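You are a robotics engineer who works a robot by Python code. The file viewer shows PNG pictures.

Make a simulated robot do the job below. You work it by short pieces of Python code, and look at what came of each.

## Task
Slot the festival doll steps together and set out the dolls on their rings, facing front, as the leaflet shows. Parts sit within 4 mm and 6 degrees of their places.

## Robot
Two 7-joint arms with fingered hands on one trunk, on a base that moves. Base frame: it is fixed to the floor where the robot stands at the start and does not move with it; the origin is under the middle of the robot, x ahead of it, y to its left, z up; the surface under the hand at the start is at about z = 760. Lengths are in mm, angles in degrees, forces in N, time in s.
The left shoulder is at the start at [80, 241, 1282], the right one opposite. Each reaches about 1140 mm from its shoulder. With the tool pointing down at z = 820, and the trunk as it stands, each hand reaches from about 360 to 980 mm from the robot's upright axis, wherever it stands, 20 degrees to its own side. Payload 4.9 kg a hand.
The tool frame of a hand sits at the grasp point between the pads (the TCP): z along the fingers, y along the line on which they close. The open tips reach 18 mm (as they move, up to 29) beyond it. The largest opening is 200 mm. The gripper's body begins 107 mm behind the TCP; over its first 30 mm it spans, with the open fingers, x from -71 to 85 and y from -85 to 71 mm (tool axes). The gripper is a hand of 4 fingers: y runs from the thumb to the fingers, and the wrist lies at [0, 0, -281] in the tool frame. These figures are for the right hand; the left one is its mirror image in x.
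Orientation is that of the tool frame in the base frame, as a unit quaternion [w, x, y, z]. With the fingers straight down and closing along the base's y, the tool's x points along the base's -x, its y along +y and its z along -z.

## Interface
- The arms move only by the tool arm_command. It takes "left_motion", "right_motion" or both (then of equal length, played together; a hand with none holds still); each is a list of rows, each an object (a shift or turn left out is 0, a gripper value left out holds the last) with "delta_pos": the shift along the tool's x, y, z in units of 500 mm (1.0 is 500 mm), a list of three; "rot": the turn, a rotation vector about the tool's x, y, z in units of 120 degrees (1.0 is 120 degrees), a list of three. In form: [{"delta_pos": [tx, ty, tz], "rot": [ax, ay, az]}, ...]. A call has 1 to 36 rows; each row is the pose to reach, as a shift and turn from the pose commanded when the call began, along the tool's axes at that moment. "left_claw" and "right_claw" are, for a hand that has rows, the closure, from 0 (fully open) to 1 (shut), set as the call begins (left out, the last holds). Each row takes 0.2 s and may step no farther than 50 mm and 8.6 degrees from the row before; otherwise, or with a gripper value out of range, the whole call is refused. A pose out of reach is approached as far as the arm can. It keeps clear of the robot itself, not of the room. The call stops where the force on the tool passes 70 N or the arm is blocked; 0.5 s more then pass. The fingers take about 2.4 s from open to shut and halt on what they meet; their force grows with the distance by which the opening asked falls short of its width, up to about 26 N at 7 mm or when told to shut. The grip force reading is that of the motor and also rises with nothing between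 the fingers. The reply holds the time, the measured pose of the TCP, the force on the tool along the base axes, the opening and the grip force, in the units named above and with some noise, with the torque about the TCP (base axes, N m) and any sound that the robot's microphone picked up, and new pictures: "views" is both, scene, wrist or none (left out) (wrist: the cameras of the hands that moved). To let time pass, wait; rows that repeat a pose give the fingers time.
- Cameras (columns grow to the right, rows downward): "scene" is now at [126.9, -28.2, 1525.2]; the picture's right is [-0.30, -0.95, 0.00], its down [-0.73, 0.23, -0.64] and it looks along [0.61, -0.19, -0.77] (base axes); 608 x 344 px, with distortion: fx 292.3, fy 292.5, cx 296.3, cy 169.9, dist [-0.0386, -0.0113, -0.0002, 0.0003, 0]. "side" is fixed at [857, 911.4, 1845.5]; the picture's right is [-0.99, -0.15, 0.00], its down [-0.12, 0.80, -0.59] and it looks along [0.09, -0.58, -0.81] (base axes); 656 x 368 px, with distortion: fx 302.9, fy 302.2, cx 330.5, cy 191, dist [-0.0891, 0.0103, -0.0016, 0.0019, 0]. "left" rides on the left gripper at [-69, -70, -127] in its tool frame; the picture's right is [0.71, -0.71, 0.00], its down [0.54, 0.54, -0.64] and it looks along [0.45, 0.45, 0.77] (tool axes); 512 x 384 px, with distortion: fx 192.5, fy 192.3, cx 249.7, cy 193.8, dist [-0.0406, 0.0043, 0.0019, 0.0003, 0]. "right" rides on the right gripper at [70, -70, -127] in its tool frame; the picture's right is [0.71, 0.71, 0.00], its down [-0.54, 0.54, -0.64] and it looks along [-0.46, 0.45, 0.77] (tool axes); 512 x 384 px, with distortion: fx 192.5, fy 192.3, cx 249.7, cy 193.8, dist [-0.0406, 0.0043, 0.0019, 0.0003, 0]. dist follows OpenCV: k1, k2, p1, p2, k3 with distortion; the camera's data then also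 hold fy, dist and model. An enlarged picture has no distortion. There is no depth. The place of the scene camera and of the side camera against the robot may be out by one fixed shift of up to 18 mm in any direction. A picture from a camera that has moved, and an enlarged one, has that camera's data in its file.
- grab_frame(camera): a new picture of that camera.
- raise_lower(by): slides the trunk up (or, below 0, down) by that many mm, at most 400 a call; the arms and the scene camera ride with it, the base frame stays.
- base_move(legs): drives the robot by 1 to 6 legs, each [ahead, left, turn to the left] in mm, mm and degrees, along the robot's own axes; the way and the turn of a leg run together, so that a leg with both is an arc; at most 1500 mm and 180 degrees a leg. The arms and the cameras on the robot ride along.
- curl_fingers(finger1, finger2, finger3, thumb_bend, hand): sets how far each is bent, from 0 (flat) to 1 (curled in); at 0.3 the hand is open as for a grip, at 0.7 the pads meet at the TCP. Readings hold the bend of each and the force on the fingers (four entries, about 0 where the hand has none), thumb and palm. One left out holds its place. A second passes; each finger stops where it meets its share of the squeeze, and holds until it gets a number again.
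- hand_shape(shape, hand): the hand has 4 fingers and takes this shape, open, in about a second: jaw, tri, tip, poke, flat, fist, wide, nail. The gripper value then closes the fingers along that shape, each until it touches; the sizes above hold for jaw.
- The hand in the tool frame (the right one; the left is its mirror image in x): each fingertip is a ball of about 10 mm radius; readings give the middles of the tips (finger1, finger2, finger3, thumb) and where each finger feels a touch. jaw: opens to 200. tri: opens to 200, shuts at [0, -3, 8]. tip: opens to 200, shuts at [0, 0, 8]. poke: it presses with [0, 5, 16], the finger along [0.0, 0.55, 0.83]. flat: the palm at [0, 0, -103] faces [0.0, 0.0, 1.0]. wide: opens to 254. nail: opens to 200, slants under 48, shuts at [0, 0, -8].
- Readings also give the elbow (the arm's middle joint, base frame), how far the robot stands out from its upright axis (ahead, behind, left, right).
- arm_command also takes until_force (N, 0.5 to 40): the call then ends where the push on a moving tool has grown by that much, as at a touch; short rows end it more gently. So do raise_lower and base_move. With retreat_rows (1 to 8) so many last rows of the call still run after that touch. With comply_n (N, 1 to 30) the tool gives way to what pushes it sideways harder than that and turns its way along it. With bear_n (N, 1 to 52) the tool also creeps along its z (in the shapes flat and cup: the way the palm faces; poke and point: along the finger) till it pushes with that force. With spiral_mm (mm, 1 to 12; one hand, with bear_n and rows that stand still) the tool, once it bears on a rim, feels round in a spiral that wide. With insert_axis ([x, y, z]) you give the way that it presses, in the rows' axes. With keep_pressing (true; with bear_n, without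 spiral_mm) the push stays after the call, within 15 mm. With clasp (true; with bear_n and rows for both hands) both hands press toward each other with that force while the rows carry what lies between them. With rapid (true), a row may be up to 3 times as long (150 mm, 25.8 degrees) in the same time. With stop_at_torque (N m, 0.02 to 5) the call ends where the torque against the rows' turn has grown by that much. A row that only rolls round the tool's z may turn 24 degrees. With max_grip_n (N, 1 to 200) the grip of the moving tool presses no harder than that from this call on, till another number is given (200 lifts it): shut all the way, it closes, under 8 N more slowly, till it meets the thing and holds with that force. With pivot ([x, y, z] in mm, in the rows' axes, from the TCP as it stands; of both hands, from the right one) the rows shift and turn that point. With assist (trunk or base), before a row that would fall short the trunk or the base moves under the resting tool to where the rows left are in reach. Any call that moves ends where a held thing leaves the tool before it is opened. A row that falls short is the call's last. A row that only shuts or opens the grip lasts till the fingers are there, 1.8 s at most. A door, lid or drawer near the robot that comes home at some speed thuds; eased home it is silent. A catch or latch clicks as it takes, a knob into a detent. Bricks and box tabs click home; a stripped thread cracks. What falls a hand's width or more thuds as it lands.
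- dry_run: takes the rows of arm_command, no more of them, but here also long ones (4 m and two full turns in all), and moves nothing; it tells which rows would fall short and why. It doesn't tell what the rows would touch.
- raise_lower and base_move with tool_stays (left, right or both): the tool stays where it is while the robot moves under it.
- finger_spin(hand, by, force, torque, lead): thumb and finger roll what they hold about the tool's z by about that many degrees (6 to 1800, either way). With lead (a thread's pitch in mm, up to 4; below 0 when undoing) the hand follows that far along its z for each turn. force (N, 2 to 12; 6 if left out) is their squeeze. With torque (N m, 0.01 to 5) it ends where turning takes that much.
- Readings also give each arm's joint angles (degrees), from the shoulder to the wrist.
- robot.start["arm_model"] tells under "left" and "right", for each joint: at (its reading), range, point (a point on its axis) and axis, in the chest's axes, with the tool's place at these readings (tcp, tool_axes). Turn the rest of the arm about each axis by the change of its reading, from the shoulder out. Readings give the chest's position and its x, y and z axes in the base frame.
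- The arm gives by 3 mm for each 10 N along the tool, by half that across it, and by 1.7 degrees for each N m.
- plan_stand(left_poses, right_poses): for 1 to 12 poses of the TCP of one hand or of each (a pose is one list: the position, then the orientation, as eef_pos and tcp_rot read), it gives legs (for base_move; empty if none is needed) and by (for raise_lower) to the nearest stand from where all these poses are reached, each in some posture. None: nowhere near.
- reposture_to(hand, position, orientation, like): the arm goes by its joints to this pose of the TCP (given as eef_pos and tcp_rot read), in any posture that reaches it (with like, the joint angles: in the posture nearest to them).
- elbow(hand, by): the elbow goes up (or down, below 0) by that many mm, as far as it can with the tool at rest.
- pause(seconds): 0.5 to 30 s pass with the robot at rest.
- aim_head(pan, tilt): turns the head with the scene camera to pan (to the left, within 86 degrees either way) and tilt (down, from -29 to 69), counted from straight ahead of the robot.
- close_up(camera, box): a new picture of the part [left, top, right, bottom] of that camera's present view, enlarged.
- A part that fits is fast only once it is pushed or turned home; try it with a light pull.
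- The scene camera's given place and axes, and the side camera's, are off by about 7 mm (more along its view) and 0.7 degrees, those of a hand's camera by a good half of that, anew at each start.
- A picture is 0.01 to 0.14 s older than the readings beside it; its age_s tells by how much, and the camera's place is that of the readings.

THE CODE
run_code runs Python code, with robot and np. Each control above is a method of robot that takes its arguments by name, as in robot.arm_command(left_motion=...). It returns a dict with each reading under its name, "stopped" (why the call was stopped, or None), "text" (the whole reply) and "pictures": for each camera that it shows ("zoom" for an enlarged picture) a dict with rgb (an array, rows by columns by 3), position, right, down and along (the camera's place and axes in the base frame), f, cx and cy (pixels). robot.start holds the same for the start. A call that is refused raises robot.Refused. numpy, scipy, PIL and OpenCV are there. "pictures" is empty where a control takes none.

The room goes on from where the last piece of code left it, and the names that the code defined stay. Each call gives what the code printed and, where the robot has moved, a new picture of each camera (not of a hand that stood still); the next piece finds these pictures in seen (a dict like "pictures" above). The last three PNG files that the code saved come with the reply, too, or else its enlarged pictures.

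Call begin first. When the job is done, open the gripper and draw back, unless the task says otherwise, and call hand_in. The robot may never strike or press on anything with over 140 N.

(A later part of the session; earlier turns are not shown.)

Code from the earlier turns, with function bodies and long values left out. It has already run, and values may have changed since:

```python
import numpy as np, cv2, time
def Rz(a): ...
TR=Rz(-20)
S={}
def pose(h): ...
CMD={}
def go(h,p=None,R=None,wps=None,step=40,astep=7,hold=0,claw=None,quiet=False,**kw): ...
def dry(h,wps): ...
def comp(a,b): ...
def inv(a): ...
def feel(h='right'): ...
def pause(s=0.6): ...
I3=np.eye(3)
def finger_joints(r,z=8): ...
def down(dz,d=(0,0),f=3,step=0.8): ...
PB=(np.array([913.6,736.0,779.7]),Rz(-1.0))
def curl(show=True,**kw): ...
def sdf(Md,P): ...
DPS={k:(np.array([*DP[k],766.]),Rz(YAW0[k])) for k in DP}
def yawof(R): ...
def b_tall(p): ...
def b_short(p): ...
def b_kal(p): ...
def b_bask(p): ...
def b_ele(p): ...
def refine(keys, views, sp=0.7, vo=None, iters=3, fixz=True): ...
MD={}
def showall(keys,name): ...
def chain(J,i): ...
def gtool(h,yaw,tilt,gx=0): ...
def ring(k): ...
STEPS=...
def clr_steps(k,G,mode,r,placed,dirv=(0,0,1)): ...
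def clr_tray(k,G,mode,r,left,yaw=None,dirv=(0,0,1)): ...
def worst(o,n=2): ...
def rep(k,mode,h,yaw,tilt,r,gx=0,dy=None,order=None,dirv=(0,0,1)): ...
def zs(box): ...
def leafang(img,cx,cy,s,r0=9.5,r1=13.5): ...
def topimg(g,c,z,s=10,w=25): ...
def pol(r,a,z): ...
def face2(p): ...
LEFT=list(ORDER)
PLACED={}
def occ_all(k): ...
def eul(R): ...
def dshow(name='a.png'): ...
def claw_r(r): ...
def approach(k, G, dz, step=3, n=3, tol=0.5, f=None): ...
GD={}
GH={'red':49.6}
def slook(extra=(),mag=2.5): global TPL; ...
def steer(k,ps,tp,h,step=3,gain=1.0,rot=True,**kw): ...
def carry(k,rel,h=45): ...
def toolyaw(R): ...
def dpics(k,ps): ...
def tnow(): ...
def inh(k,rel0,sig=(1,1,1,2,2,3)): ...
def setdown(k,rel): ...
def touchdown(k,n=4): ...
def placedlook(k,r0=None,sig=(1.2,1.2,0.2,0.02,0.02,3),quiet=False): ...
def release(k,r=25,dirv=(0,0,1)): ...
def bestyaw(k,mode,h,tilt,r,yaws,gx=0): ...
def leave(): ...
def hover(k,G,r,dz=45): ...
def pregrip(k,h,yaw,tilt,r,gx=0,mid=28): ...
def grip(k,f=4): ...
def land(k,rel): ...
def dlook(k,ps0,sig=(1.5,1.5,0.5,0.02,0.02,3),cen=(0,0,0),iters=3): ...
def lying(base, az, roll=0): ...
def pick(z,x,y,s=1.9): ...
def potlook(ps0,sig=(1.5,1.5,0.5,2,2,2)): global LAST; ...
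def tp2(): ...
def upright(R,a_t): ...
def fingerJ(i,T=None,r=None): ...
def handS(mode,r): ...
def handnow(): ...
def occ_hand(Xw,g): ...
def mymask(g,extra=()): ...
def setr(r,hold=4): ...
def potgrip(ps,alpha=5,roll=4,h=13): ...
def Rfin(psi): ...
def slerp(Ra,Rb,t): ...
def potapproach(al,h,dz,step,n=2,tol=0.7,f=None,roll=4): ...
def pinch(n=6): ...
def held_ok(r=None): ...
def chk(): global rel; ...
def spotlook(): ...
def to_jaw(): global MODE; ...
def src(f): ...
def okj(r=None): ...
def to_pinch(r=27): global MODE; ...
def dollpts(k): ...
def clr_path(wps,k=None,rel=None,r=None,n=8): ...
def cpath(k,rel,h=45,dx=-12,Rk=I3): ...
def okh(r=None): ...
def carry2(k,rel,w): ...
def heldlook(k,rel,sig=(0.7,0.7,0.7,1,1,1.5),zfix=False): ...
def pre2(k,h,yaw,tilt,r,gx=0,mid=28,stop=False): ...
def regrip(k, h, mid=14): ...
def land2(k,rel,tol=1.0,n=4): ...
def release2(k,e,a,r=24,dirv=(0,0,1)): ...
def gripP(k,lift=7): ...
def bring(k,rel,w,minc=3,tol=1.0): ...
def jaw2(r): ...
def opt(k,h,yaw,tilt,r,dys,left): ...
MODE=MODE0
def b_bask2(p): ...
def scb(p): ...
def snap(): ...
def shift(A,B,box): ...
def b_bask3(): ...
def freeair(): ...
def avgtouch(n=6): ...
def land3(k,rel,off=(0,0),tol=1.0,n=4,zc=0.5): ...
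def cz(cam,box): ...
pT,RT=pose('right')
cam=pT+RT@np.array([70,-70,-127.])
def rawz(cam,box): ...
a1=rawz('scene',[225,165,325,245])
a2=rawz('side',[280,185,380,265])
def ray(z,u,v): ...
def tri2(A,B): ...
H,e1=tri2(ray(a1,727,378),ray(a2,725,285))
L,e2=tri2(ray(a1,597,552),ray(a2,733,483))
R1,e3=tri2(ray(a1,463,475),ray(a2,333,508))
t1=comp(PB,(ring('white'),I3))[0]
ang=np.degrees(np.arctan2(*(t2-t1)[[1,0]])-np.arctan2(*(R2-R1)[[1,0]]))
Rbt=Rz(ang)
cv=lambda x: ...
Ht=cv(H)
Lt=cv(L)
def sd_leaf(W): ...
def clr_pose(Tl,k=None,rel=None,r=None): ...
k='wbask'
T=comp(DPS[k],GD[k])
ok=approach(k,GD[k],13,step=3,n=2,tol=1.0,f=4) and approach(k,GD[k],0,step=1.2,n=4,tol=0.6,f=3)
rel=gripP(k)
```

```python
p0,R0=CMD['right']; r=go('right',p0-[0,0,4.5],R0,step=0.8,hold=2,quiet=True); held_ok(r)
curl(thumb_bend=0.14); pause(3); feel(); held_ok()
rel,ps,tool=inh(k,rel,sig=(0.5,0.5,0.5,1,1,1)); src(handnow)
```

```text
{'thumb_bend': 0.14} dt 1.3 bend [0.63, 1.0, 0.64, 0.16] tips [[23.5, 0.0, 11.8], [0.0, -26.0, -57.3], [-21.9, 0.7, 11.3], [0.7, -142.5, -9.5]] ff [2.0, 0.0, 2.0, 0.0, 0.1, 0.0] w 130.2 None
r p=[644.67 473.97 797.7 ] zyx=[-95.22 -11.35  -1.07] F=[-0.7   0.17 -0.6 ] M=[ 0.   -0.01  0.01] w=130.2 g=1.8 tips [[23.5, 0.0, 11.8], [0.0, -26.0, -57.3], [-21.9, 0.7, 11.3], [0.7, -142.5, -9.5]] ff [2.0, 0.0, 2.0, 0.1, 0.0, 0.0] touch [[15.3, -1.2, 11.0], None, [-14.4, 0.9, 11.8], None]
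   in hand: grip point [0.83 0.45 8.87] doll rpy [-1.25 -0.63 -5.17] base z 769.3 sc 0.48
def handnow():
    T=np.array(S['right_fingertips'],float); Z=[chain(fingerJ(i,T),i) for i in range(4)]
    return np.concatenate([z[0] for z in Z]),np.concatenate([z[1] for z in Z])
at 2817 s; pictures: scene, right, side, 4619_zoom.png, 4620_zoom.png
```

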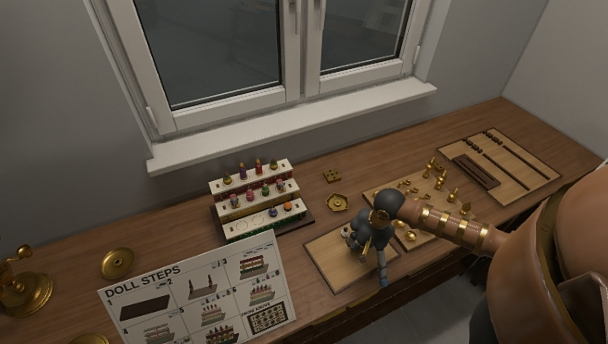

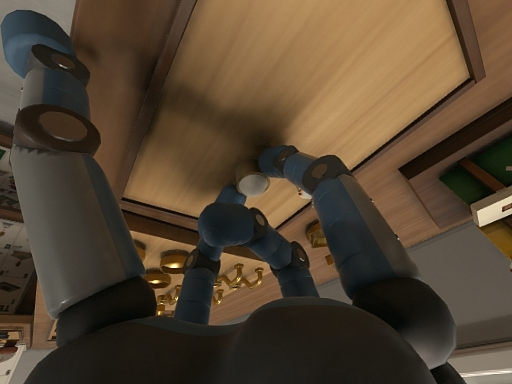

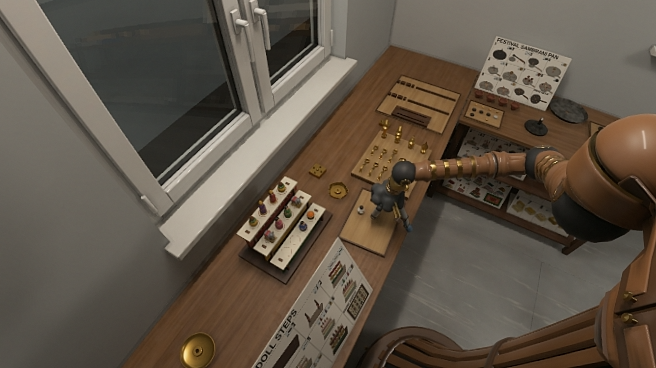

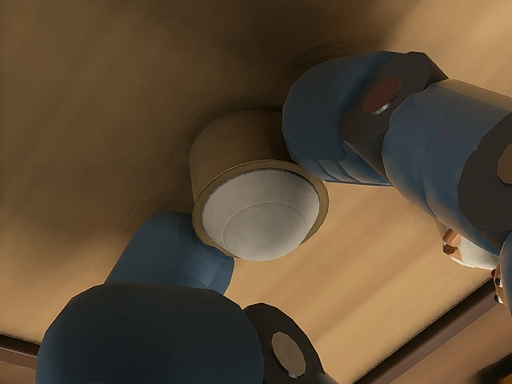

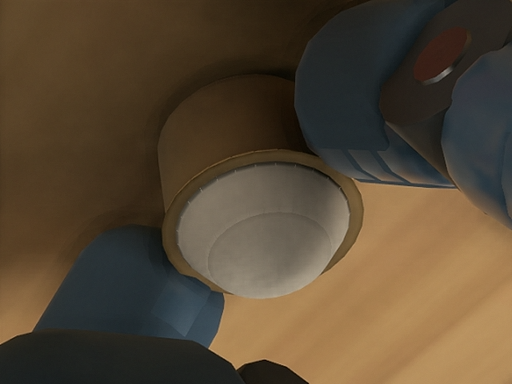

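```python
p0,R0=CMD['right']; r=go('right',p0+[0,0,33],R0,step=2.5,hold=2,quiet=True); held_ok(r)
curl(thumb_bend=0.3); pause(1); held_ok(); curl(thumb_bend=0.45); pause(3); feel(); held_ok()
rel,ps,tool=inh(k,rel,sig=(0.5,0.5,0.5,1,1,1)); dshow()
w=cpath(k,rel,62,dx=-10); print([x[0] for x in w]); print(dry('right',w))
T=comp(comp(PB,(ring(k),I3)),inv(rel)); print('down',worst(clr_path([w[-1],T]),5))
```

```text
{'thumb_bend': 0.3} dt 1.3 bend [0.63, 1.0, 0.64, 0.3] tips [[23.5, 0.0, 11.8], [0.0, -26.0, -57.3], [-21.9, 0.7, 11.3], [0.2, -116.5, 6.0]] ff [2.0, 0.0, 2.0, 0.0, 0.1, 0.0] w 103.8 None
{'thumb_bend': 0.45} dt 1.3 bend [0.63, 1.0, 0.64, 0.33] tips [[23.5, 0.0, 11.8], [0.0, -26.0, -57.3], [-21.9, 0.7, 11.3], [0.0, -101.2, 11.4]] ff [2.0, 0.1, 2.0, 0.1, 0.0, 0.0] w 88.3 None
r p=[644.31 472.03 830.  ] zyx=[-95.23 -11.37  -1.23] F=[1.16 0.32 0.1 ] M=[-0.    0.03 -0.01] w=88.3 g=1.8 tips [[23.5, 0.0, 11.8], [0.0, -26.0, -57.3], [-21.9, 0.7, 11.3], [0.0, -101.2, 11.4]] ff [1.9, 0.0, 1.9, 0.1, 0.0, 0.0] touch [[14.8, -0.6, 11.3], None, [-13.8, 0.7, 10.5], None]
   in hand: grip point [0.87 0.42 8.82] doll rpy [-0.81 -0.28 -5.1 ] base z 803.6 sc 0.56
path clearance leaflet -12.1 blue 17.3 eleA 24.2 steps 24.3
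[array([645.18, 471.47, 914.96]), array([725.18, 501.47, 914.96]), array([840.49, 580.  , 922.56]), array([840.49, 820.3 , 922.56]), array([850.49, 820.3 , 922.56])]
every row is in reach
right fingertips at the last pose, as now bent (base frame): [[1089.0, 503.0, 913.0], [1045.0, 494.0, 975.0], [1075.0, 460.0, 913.0], [988.0, 517.0, 894.0]]
down leaflet -11.9 eleA 6.6 steps 8.3 blue 38.0 pink 38.8
at 2828 s; pictures: scene, right, side, a.png
```

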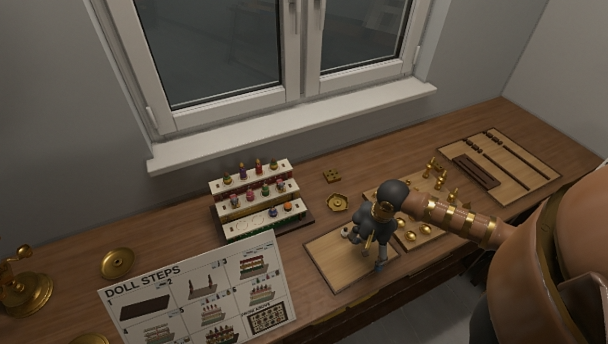

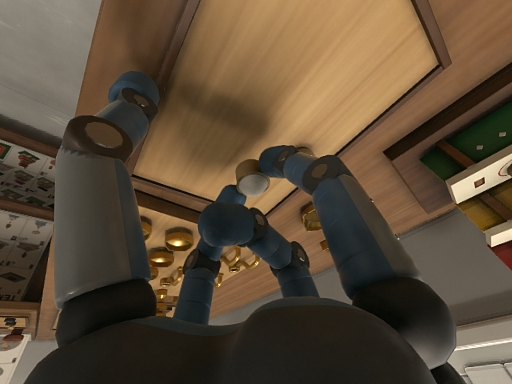

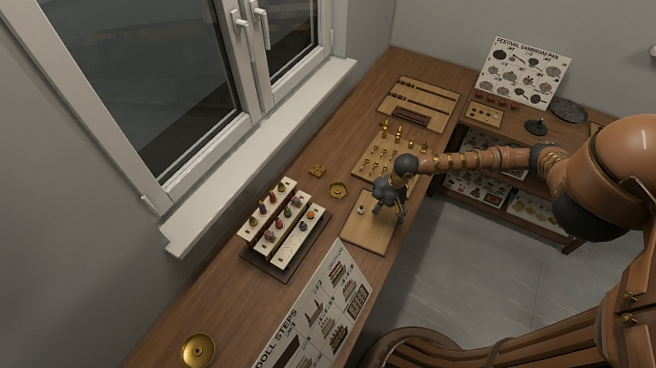

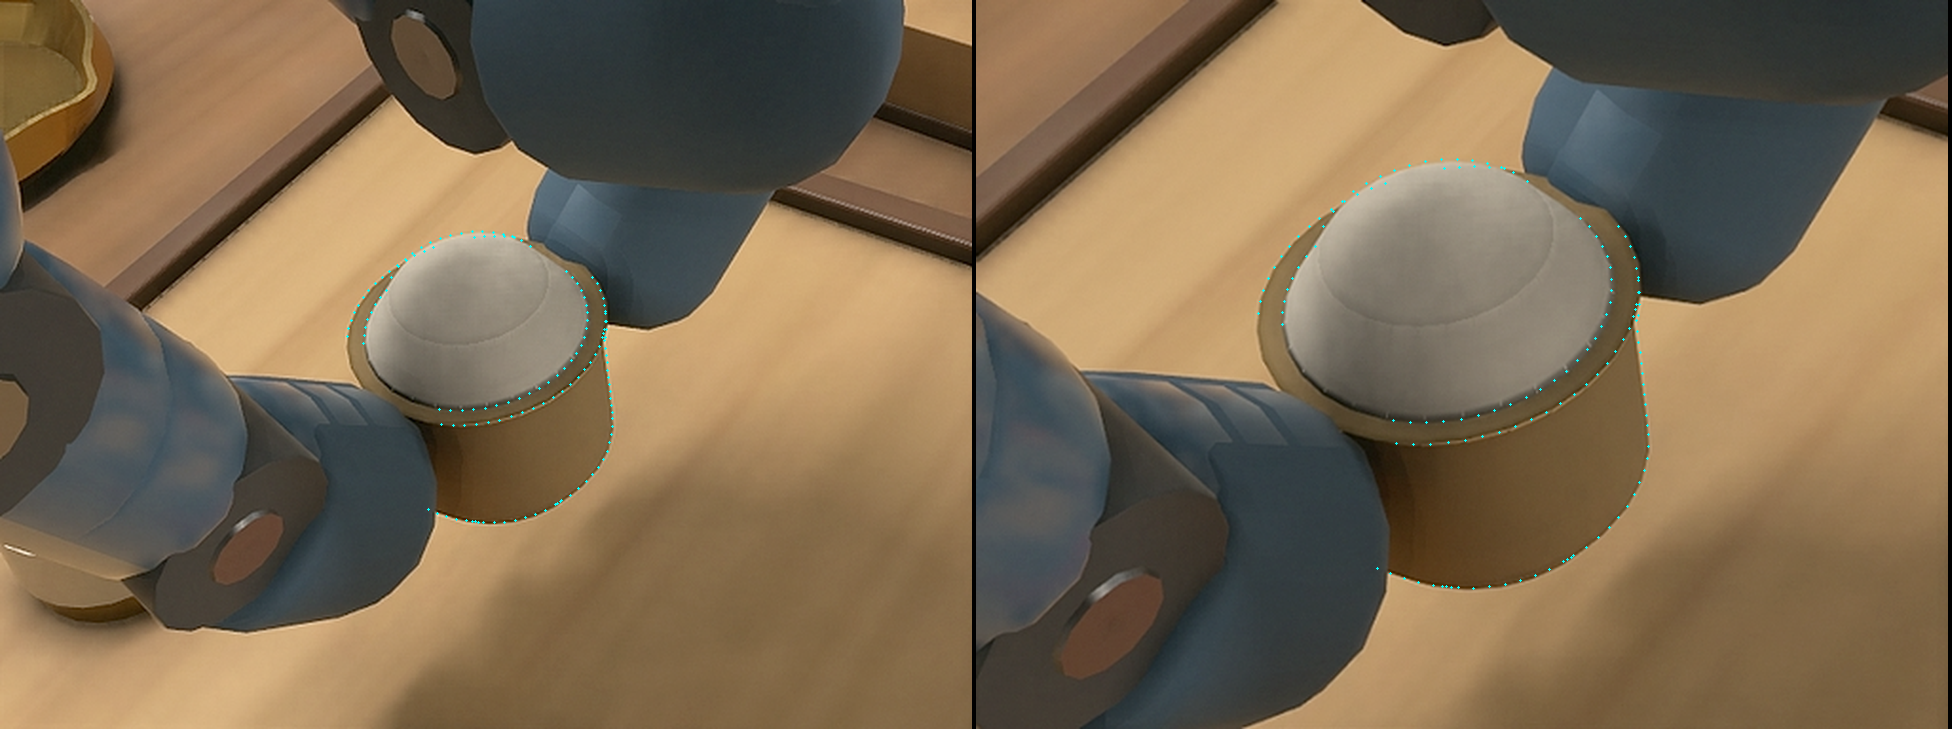

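```python
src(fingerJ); print(finger_joints(101,11.4), finger_joints(72,8))
curl(thumb_bend=0.45); pause(3); feel(); held_ok()
_fingerJ=fingerJ
def fingerJ(i,T):
    if i==3 and MODE=='pinch' and abs(T[3][1])<120: return finger_joints(abs(T[3][1]),T[3][2])
    return _fingerJ(i,T)
w=cpath(k,rel,62,dx=-8); T=comp(comp(PB,(ring(k),I3)),inv(rel)); print('down',worst(clr_path([w[-1],T]),5))
```

```text
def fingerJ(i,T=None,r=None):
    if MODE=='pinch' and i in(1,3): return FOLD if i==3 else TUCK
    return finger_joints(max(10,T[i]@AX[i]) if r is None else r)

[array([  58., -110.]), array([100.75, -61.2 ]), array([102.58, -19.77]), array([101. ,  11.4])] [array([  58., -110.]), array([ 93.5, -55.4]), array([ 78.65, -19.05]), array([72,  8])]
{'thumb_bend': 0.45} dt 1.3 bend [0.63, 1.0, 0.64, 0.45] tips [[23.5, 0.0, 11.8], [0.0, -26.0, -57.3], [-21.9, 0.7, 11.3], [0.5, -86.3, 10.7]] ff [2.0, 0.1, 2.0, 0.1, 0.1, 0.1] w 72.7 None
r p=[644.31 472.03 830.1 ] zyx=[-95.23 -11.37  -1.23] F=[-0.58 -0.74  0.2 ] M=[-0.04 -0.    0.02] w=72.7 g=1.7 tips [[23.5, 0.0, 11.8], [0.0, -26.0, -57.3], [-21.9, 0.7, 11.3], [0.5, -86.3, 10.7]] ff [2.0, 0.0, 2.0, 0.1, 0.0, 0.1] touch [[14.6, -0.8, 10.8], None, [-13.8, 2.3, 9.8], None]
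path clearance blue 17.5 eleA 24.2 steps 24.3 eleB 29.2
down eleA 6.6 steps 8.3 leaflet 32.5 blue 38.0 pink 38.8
at 2832 s; pictures: scene, right, side
```

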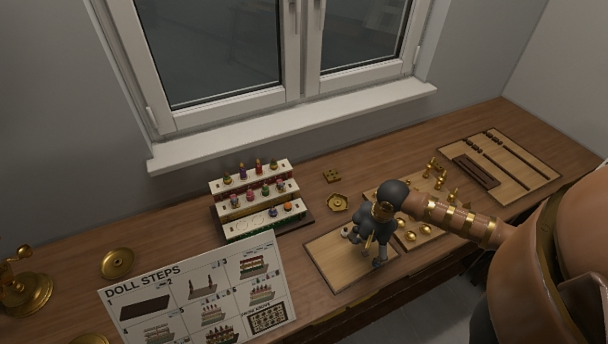

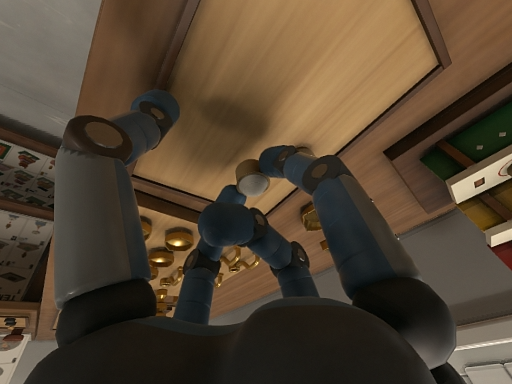

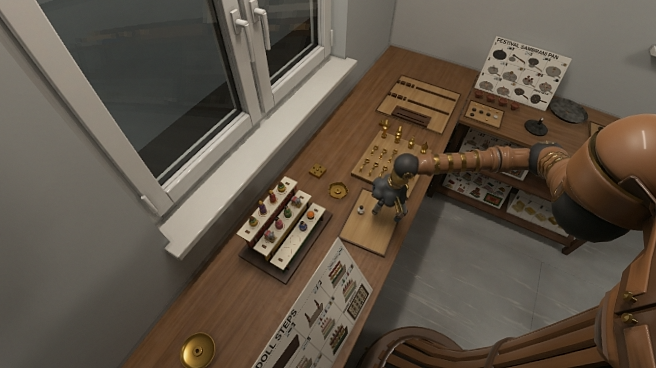

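```python
print(dry('right',w)); carry2(k,rel,w)
rel,ps,tp,e,a=heldlook(k,rel); feel(); dshow()
T=comp(comp(PB,(ring(k),I3)),inv(rel)); print('down',worst(clr_path([pose('right'),T]),5))
```

```text
every row is in reach
right fingertips at the last pose, as now bent (base frame): [[1089.0, 503.0, 913.0], [1045.0, 494.0, 975.0], [1075.0, 460.0, 913.0], [1003.0, 512.0, 897.0]]
elbow [529.1, 180.7, 1219.3] joints [65.0, 62.9, -96.2, 101.8, 55.4, -80.5, 40.0]
r p=[850.03 822.85 923.  ] zyx=[-91.06 -10.85   0.58] F=[ 1.  -0.7 -0.7] M=[0.01 0.   0.01] w=72.7 g=2.0
elbow [685.8, 264.7, 1198.8] joints [39.6, 59.0, -91.7, 99.2, 49.9, -87.0, 60.3]
   in hand: grip point [0.82 0.44 8.82] doll rpy [ 0.46  0.42 -0.87] base z 894.2 sc 0.60
   vs ring [-1.49  3.02 62.48] rpy [0.51 0.46 0.04] | steps [916.39 734.85 778.84] inl 0.72 n 1485
r p=[850.03 822.85 923.  ] zyx=[-91.06 -10.85   0.58] F=[ 1.  -0.7 -0.7] M=[0.01 0.   0.01] w=72.7 g=2.0 tips [[23.5, 0.0, 11.8], [0.0, -26.0, -57.3], [-21.9, 0.7, 11.3], [0.5, -86.3, 10.7]] ff [2.1, 0.0, 2.0, 0.1, 0.0, 0.0] touch [[14.7, -0.5, 10.9], None, [-14.2, 0.5, 10.6], None]
down eleA 6.8 steps 8.4 leaflet 32.3 blue 38.4 pink 39.3
at 2849 s; pictures: scene, right, side, a.png
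```

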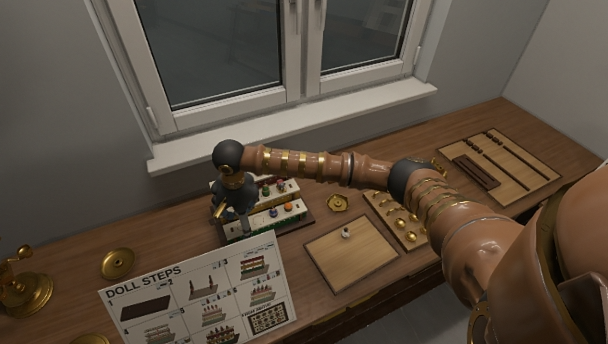

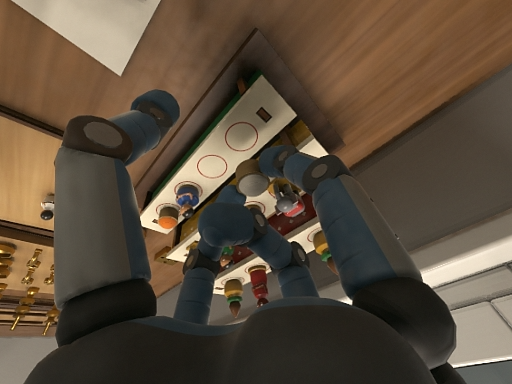

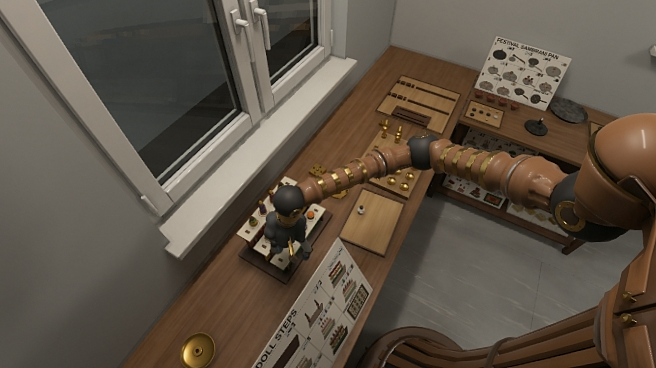

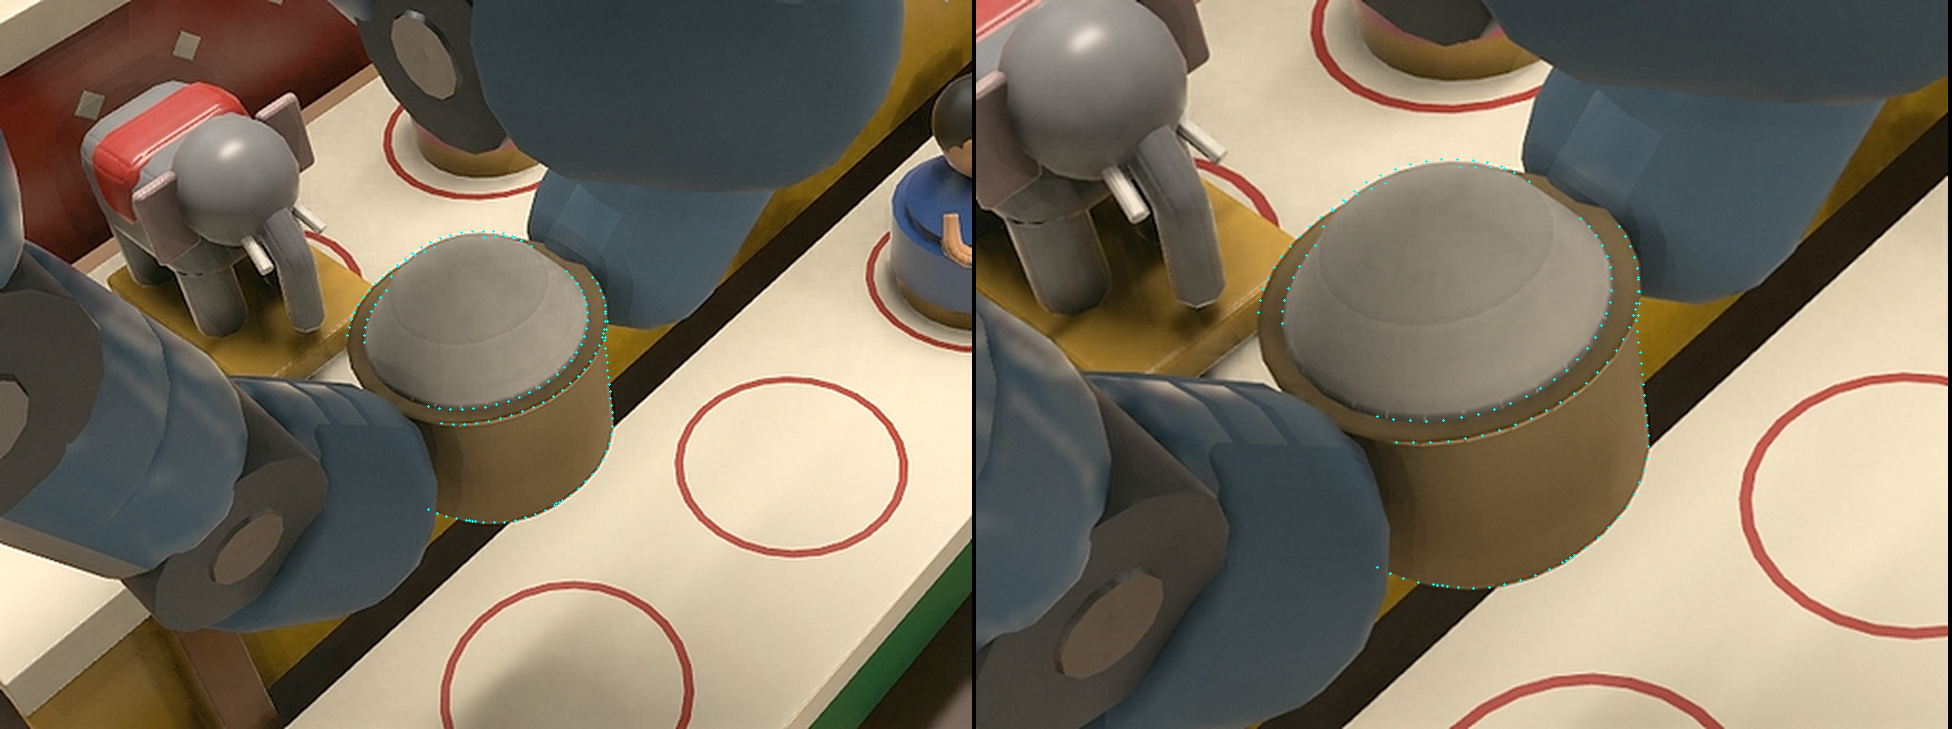

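```python
p0,R0=CMD['right']; r=go('right',p0+[0,-e[1],30-e[2]],R0,step=4,hold=2,quiet=True); held_ok(r)
rel,e,a=land3(k,rel,off=(-0.2,0),tol=1.2,n=3,zc=0.45)
```

```text
in hand: grip point [0.82 0.44 8.82] doll rpy [ 0.49  0.35 -1.02] base z 863.6 sc 0.59
   vs ring [-2.74 -0.74 30.66] rpy [0.38 0.2  0.04] | steps [914.46 734.88 779.59] inl 0.83 n 1100
   in hand: grip point [0.82 0.45 8.82] doll rpy [ 0.5   0.43 -0.92] base z 847.1 sc 0.53
   vs ring [-0.16 -0.8  15.07] rpy [0.54 0.44 0.05] | steps [913.79 736.06 779.14] inl 0.72 n 1007
   in hand: grip point [0.8  0.46 8.85] doll rpy [ 0.53  0.32 -0.97] base z 837.0 sc 0.52
   vs ring [-0.11  0.51  3.97] rpy [0.44 0.29 0.01] | steps [914.77 735.74 779.84] inl 0.75 n 877
r p=[850.79 820.47 861.3 ] zyx=[-91.06 -10.91   0.67] F=[ 0.51 -0.24  0.1 ] M=[ 0.   -0.01 -0.03] w=72.7 g=2.2
   in hand: grip point [0.79 0.47 8.86] doll rpy [ 0.46  0.35 -1.04] base z 832.9 sc 0.50
   vs ring [-0.05 -0.03  0.19] rpy [ 0.42  0.29 -0.01] | steps [913.52 734.8  779.54] inl 0.74 n 875
   F -0.11
  base [-0.05 -0.03  0.19] head [ 0.05 -0.17] mix [-0.02 -0.08]
r p=[850.83 820.37 861.3 ] zyx=[-91.06 -10.91   0.67] F=[-0.21 -0.29  0.1 ] M=[ 0.03 -0.01  0.  ] w=72.7 g=2.0 tips [[23.5, 0.0, 11.8], [0.0, -26.0, -57.3], [-21.9, 0.7, 11.3], [0.5, -86.3, 10.7]] ff [2.0, 0.0, 1.9, 0.1, 0.0, 0.1] touch [[14.9, -0.9, 10.4], None, [-14.2, 1.0, 11.9], None]
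at 2860 s; pictures: scene, right, side, a.png
```

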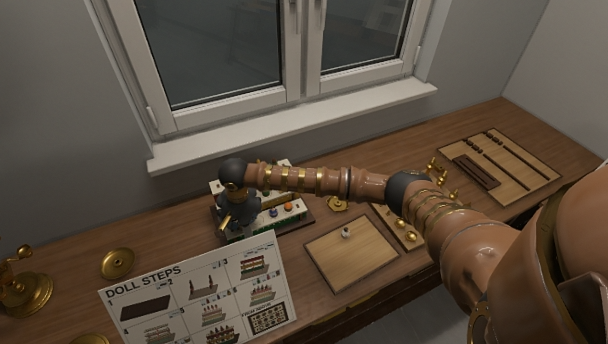

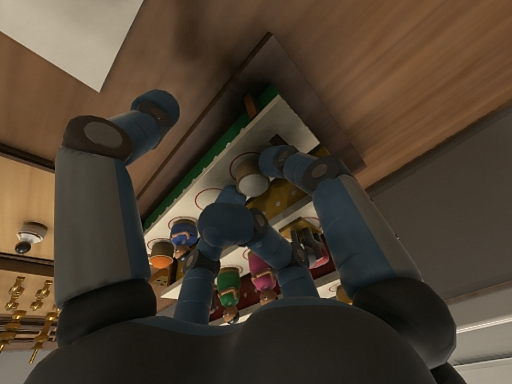

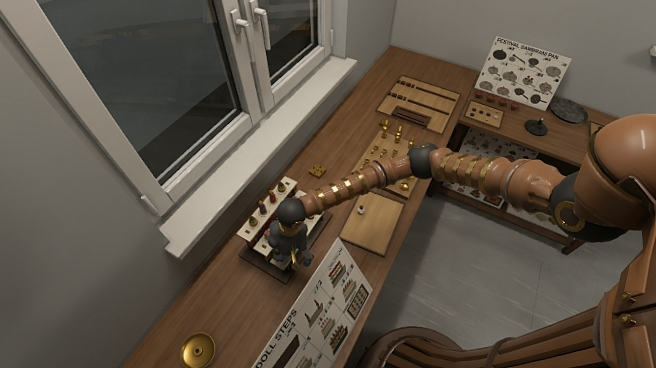

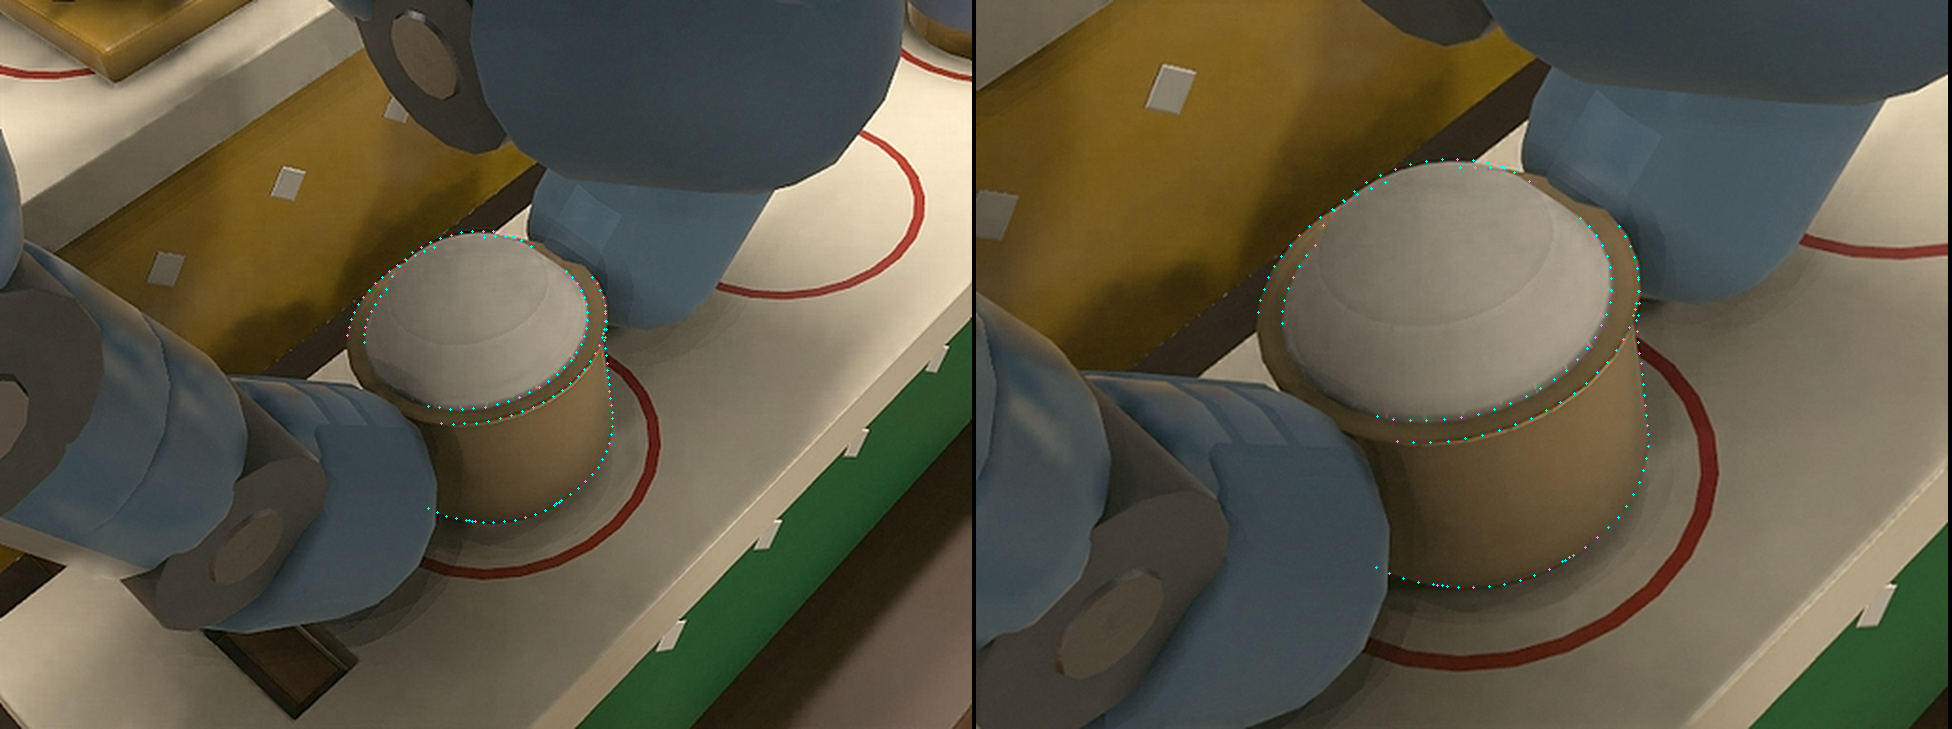

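```python
down(0.9,f=2.5,step=0.4); pause(1); print(S['right_mean force']); rel,ps,tp,e,a=heldlook(k,rel)
assert e[2]<0.8 and np.hypot(*e[:2])<1.8
release2(k,np.r_[e[:2],0],a,32)
```

```text
r p=[851.53 820.2  860.5 ] zyx=[-91.06 -11.01   0.6 ] F=[ 0.05 -0.73  1.4 ] M=[ 0.01 -0.01 -0.01] w=72.6 g=2.3
[0.12, -0.54, 1.42]
   in hand: grip point [0.48 1.08 8.6 ] doll rpy [-0.54 -0.82 -0.91] base z 832.7 sc 0.49
   vs ring [ 1.03 -0.39 -0.24] rpy [-0.55 -0.87 -0.  ] | steps [914.01 735.6  779.89] inl 0.72 n 855
r p=[851.49 820.3  860.1 ] zyx=[-91.06 -10.91   0.67] F=[-0.5  -0.08 -0.2 ] M=[ 0.02 -0.    0.03] w=64.0 g=0.1 tips [[32.6, -0.5, 7.0], [0.0, -26.0, -57.3], [-31.9, 0.2, 9.0], [0.4, -71.4, 9.0]] ff [0.1, 0.1, 0.1, 0.1, 0.0, 0.0] touch None
PLACED wbask off ring [ 0.43 -0.09] (dz 0.0) yaw -0.0 sc 0.50 inl 0.77
PLACED wbask off ring [0.82 0.06] (dz 0.2) yaw -0.0 sc 0.53 inl 0.78
at 2871 s; pictures: scene, right, side, a.png
```

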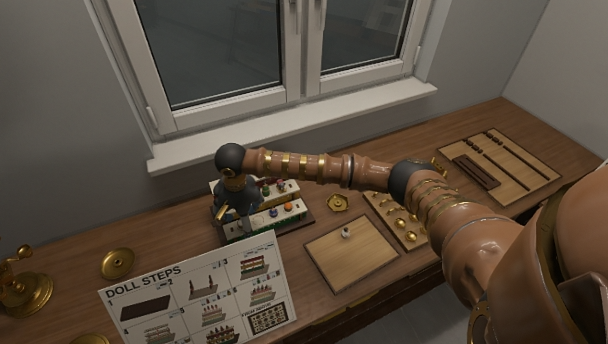

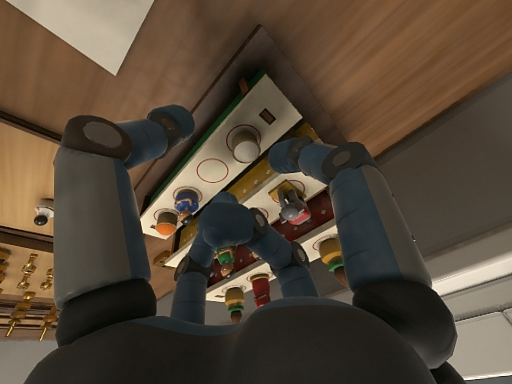

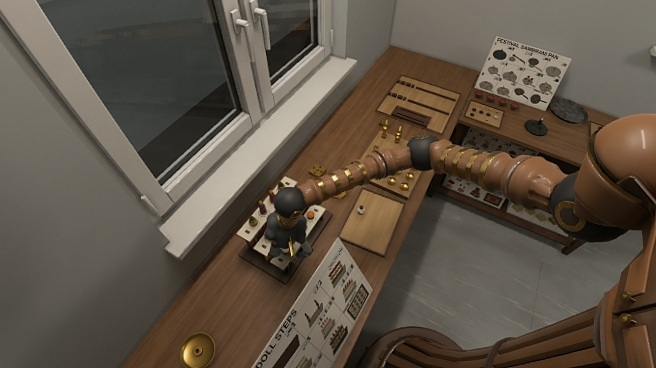

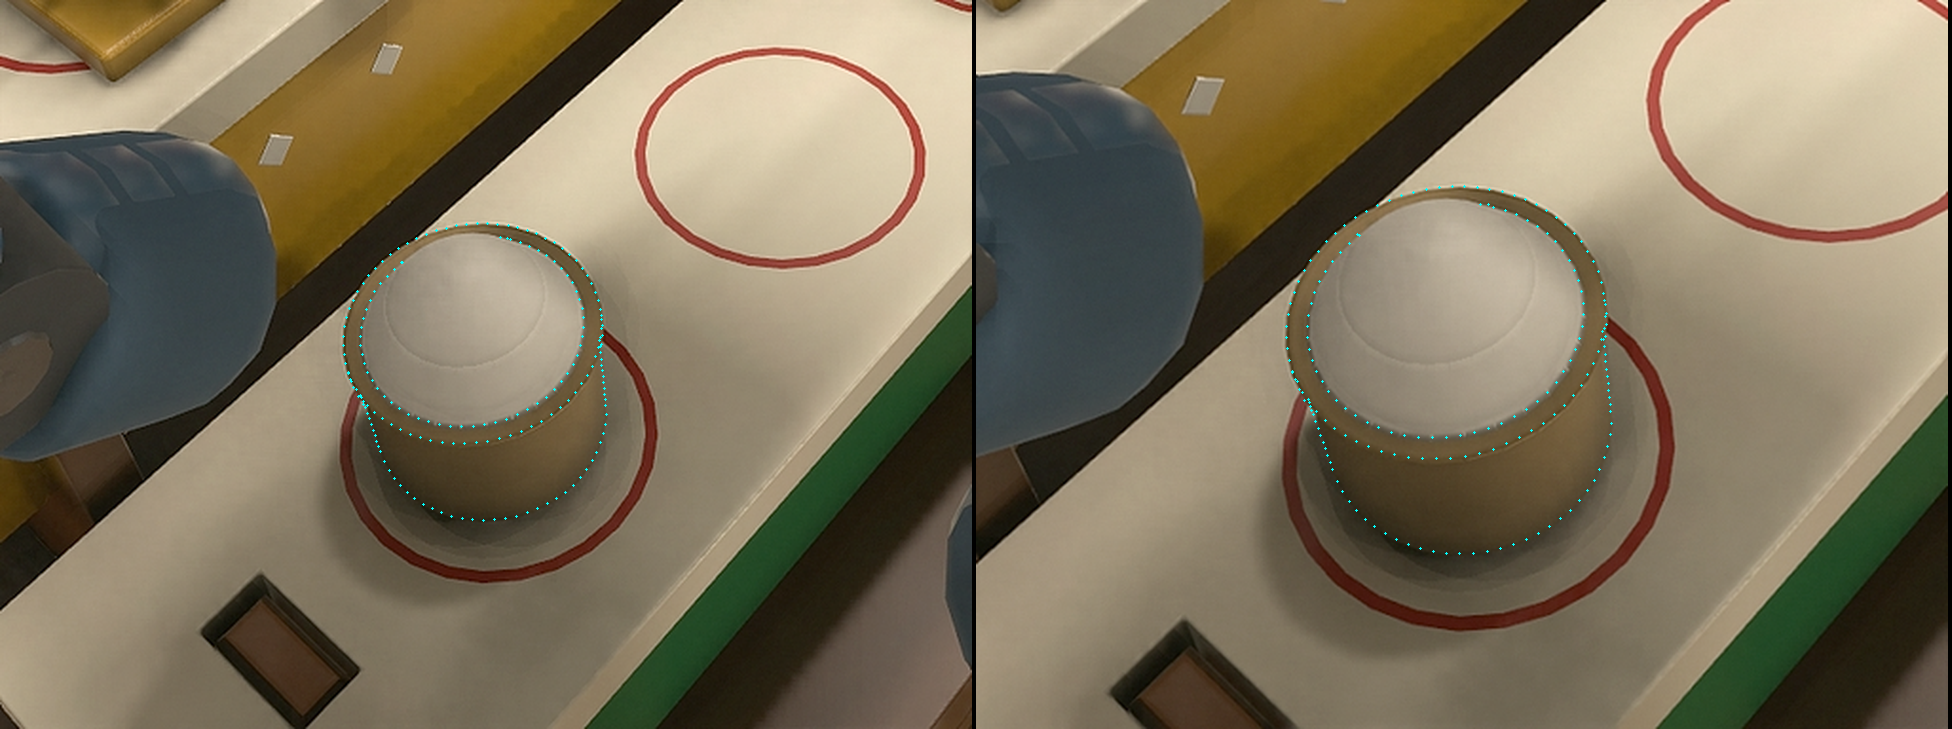

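```python
freeair(); jaw2(23.5)
k='white'; DPS[k]=(np.r_[DPS[k][0][:2],767.6],DPS[k][1]); pre2(k,35.0,-45,14.5,23.5,stop=True)
```

```text
leaving steps 27.6 wbask 35.4 eleA 36.9
r p=[ 719.45  541.31 1009.2 ] zyx=[-91.05 -10.98   0.77] F=[-0.26 -1.05 -0.3 ] M=[ 0.02  0.02 -0.01] w=199.8 g=0.1 tips [[108.8, 0.5, 8.5], [0.3, 109.5, 7.6], [-109.1, 0.4, 8.9], [0.3, -110.2, 8.0]] ff [0.0, 0.0, 0.1, 0.0, 0.0, 0.0] touch None
r p=[ 719.45  541.31 1009.2 ] zyx=[-91.05 -10.98   0.77] F=[ 0.78 -0.67 -0.3 ] M=[ 0.01  0.   -0.04] w=25.8 g=0.1 tips [[22.9, 0.0, 7.7], [-0.1, 23.0, 7.9], [-22.7, -0.1, 7.9], [-0.6, -22.4, 8.0]] ff [0.0, 0.1, 0.1, 0.0, 0.0, 0.0] touch None
r p=[706.13 495.17 862.  ] zyx=[ 6.9  -9.31 11.1 ] F=[-0.03  0.09 -0.1 ] M=[0.02 0.04 0.02] w=25.8 g=0.1
joints [86.8, 68.5, -112.4, 107.5, 67.9, -63.3, -69.7]
   white at [705.94 499.11 766.84] yaw 52.0 sc 0.54 tool err [ -1.16   2.1  -22.79] [0.24 0.09 0.93]
   white at [704.73 498.53 767.39] yaw 51.8 sc 0.45 tool err [ 0.85  0.24 -0.14] [0.21 0.05 0.89]
r p=[704.19 497.55 837.8 ] zyx=[ 6.9  -9.31 11.1 ] F=[-0.01 -0.85  0.3 ] M=[-0.02 -0.02  0.03] w=25.8 g=0.0 tips [[22.9, 0.0, 7.7], [-0.1, 23.0, 7.9], [-22.7, -0.1, 7.9], [-0.6, -22.4, 8.0]] ff [0.0, 0.0, 0.0, 0.0, 0.0, 0.0] touch None
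at 2902 s; pictures: scene, right, side, a.png
```

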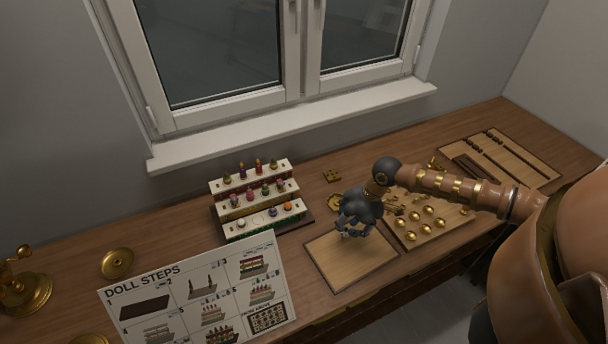

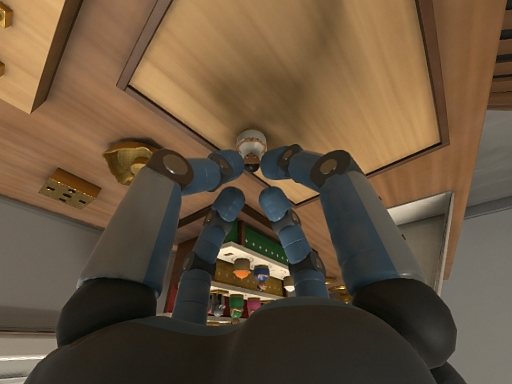

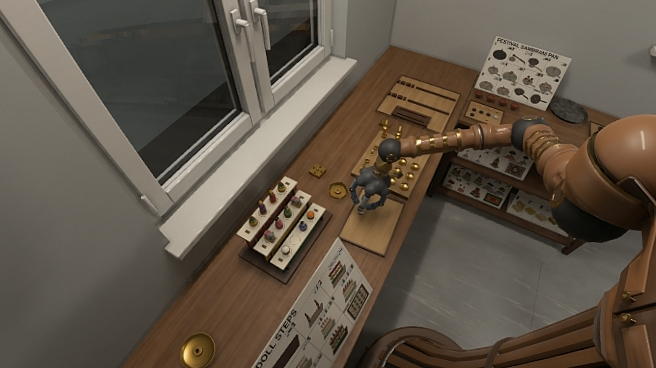

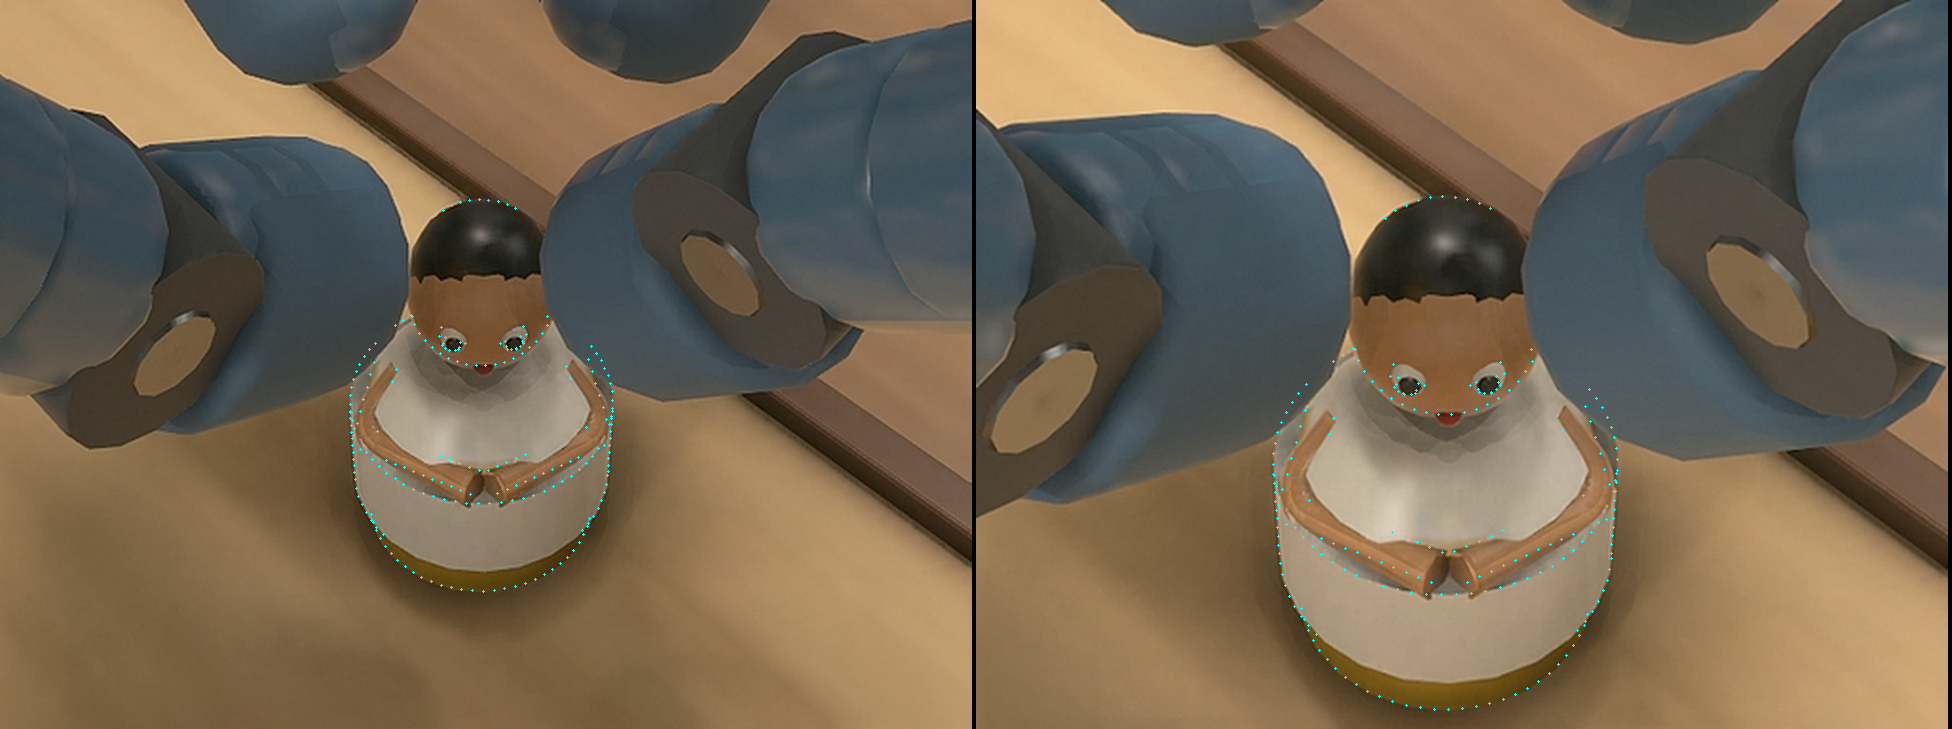

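```python
ok=approach(k,GD[k],14,step=3,n=2,tol=1.0,f=4) and approach(k,GD[k],0,step=1.5,n=4,tol=0.6,f=4); assert ok
GH[k]=35.5
rel=grip(k); avgtouch(); rel,ps,tool=inh(k,rel,sig=(0.7,0.7,0.7,1.5,1.5,1.5)); dshow('b.png')
Rk=Rz(-yawof(ps[1]))@ps[1]; w=cpath(k,rel,62,dx=-4,Rk=Rk); print(dry('right',w))
T=comp(comp(PB,(ring(k)+[0,0,0.5],Rk)),inv(rel)); print('down',worst(clr_path([w[-1],T]),5),'| open',worst(clr_path([T,(T[0]+[0,0,50],T[1])],r=23),4))
```

```text
white at [704.66 498.43 767.51] yaw 52.4 sc 0.46 tool err [  0.8    0.12 -14.02] [0.21 0.05 1.45]
   white at [705.08 498.04 767.25] yaw 51.9 sc 0.47 tool err [-0.5   0.83  0.03] [-0.09 -0.05 -0.42]
   white at [705.05 497.99 767.34] yaw 51.9 sc 0.47 tool err [ -0.53   0.78 -13.88] [-0.09 -0.05 -0.42]
   white at [705.26 499.45 768.01] yaw 52.2 sc 0.46 tool err [ 0.66 -0.52 -1.06] [-0.08 -0.   -0.2 ]
   white at [706.32 500.39 767.94] yaw 52.1 sc 0.46 tool err [ 0.21 -0.19  0.44] [-0.1  -0.   -0.35]
r p=[704.31 496.96 809.9 ] zyx=[ 8.18 -8.96 11.62] F=[ 0.26 -0.12  0.  ] M=[ 0.02  0.04 -0.05] w=12.2 g=4.5 tips [[16.3, -0.1, 7.7], [0.0, 15.8, 9.0], [-17.3, -0.1, 8.0], [-0.4, -15.8, 8.7]] ff [3.6, 4.1, 3.4, 0.0, 4.1, 0.0] touch [[10.0, -2.7, 11.6], [-0.1, 9.1, 7.6], [-9.2, 0.0, 8.1], [0.4, -8.2, 7.6]]
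   in hand: grip point [-0.22  0.44  6.46] doll rpy [-2.37 -2.85 52.1 ] base z 780.6 sc 0.35
   in hand: grip point [-0.2   0.43  6.43] doll rpy [-2.39 -2.86 52.12] base z 780.6 sc 0.36
touch z [10.18  7.47  7.05  7.72] tip z [7.7  8.13 8.12 8.7 ] ff [3.42 4.1  3.75 0.   4.28 0.03]
   in hand: grip point [-0.11  0.31  6.39] doll rpy [-2.52 -3.22 52.25] base z 780.6 sc 0.34
path clearance leaflet 13.4 blue 17.2 steps 24.9 eleB 26.2
every row is in reach
right fingertips at the last pose, as now bent (base frame): [[1054.0, 443.0, 926.0], [1074.0, 435.0, 932.0], [1067.0, 413.0, 932.0], [1046.0, 422.0, 926.0]]
down leaflet 4.2 steps 9.0 eleA 13.6 green 15.7 wbask 20.4 | open leaflet 4.2 steps 5.9 eleA 10.5 green 11.9
at 2919 s; pictures: scene, right, side, b.png
```

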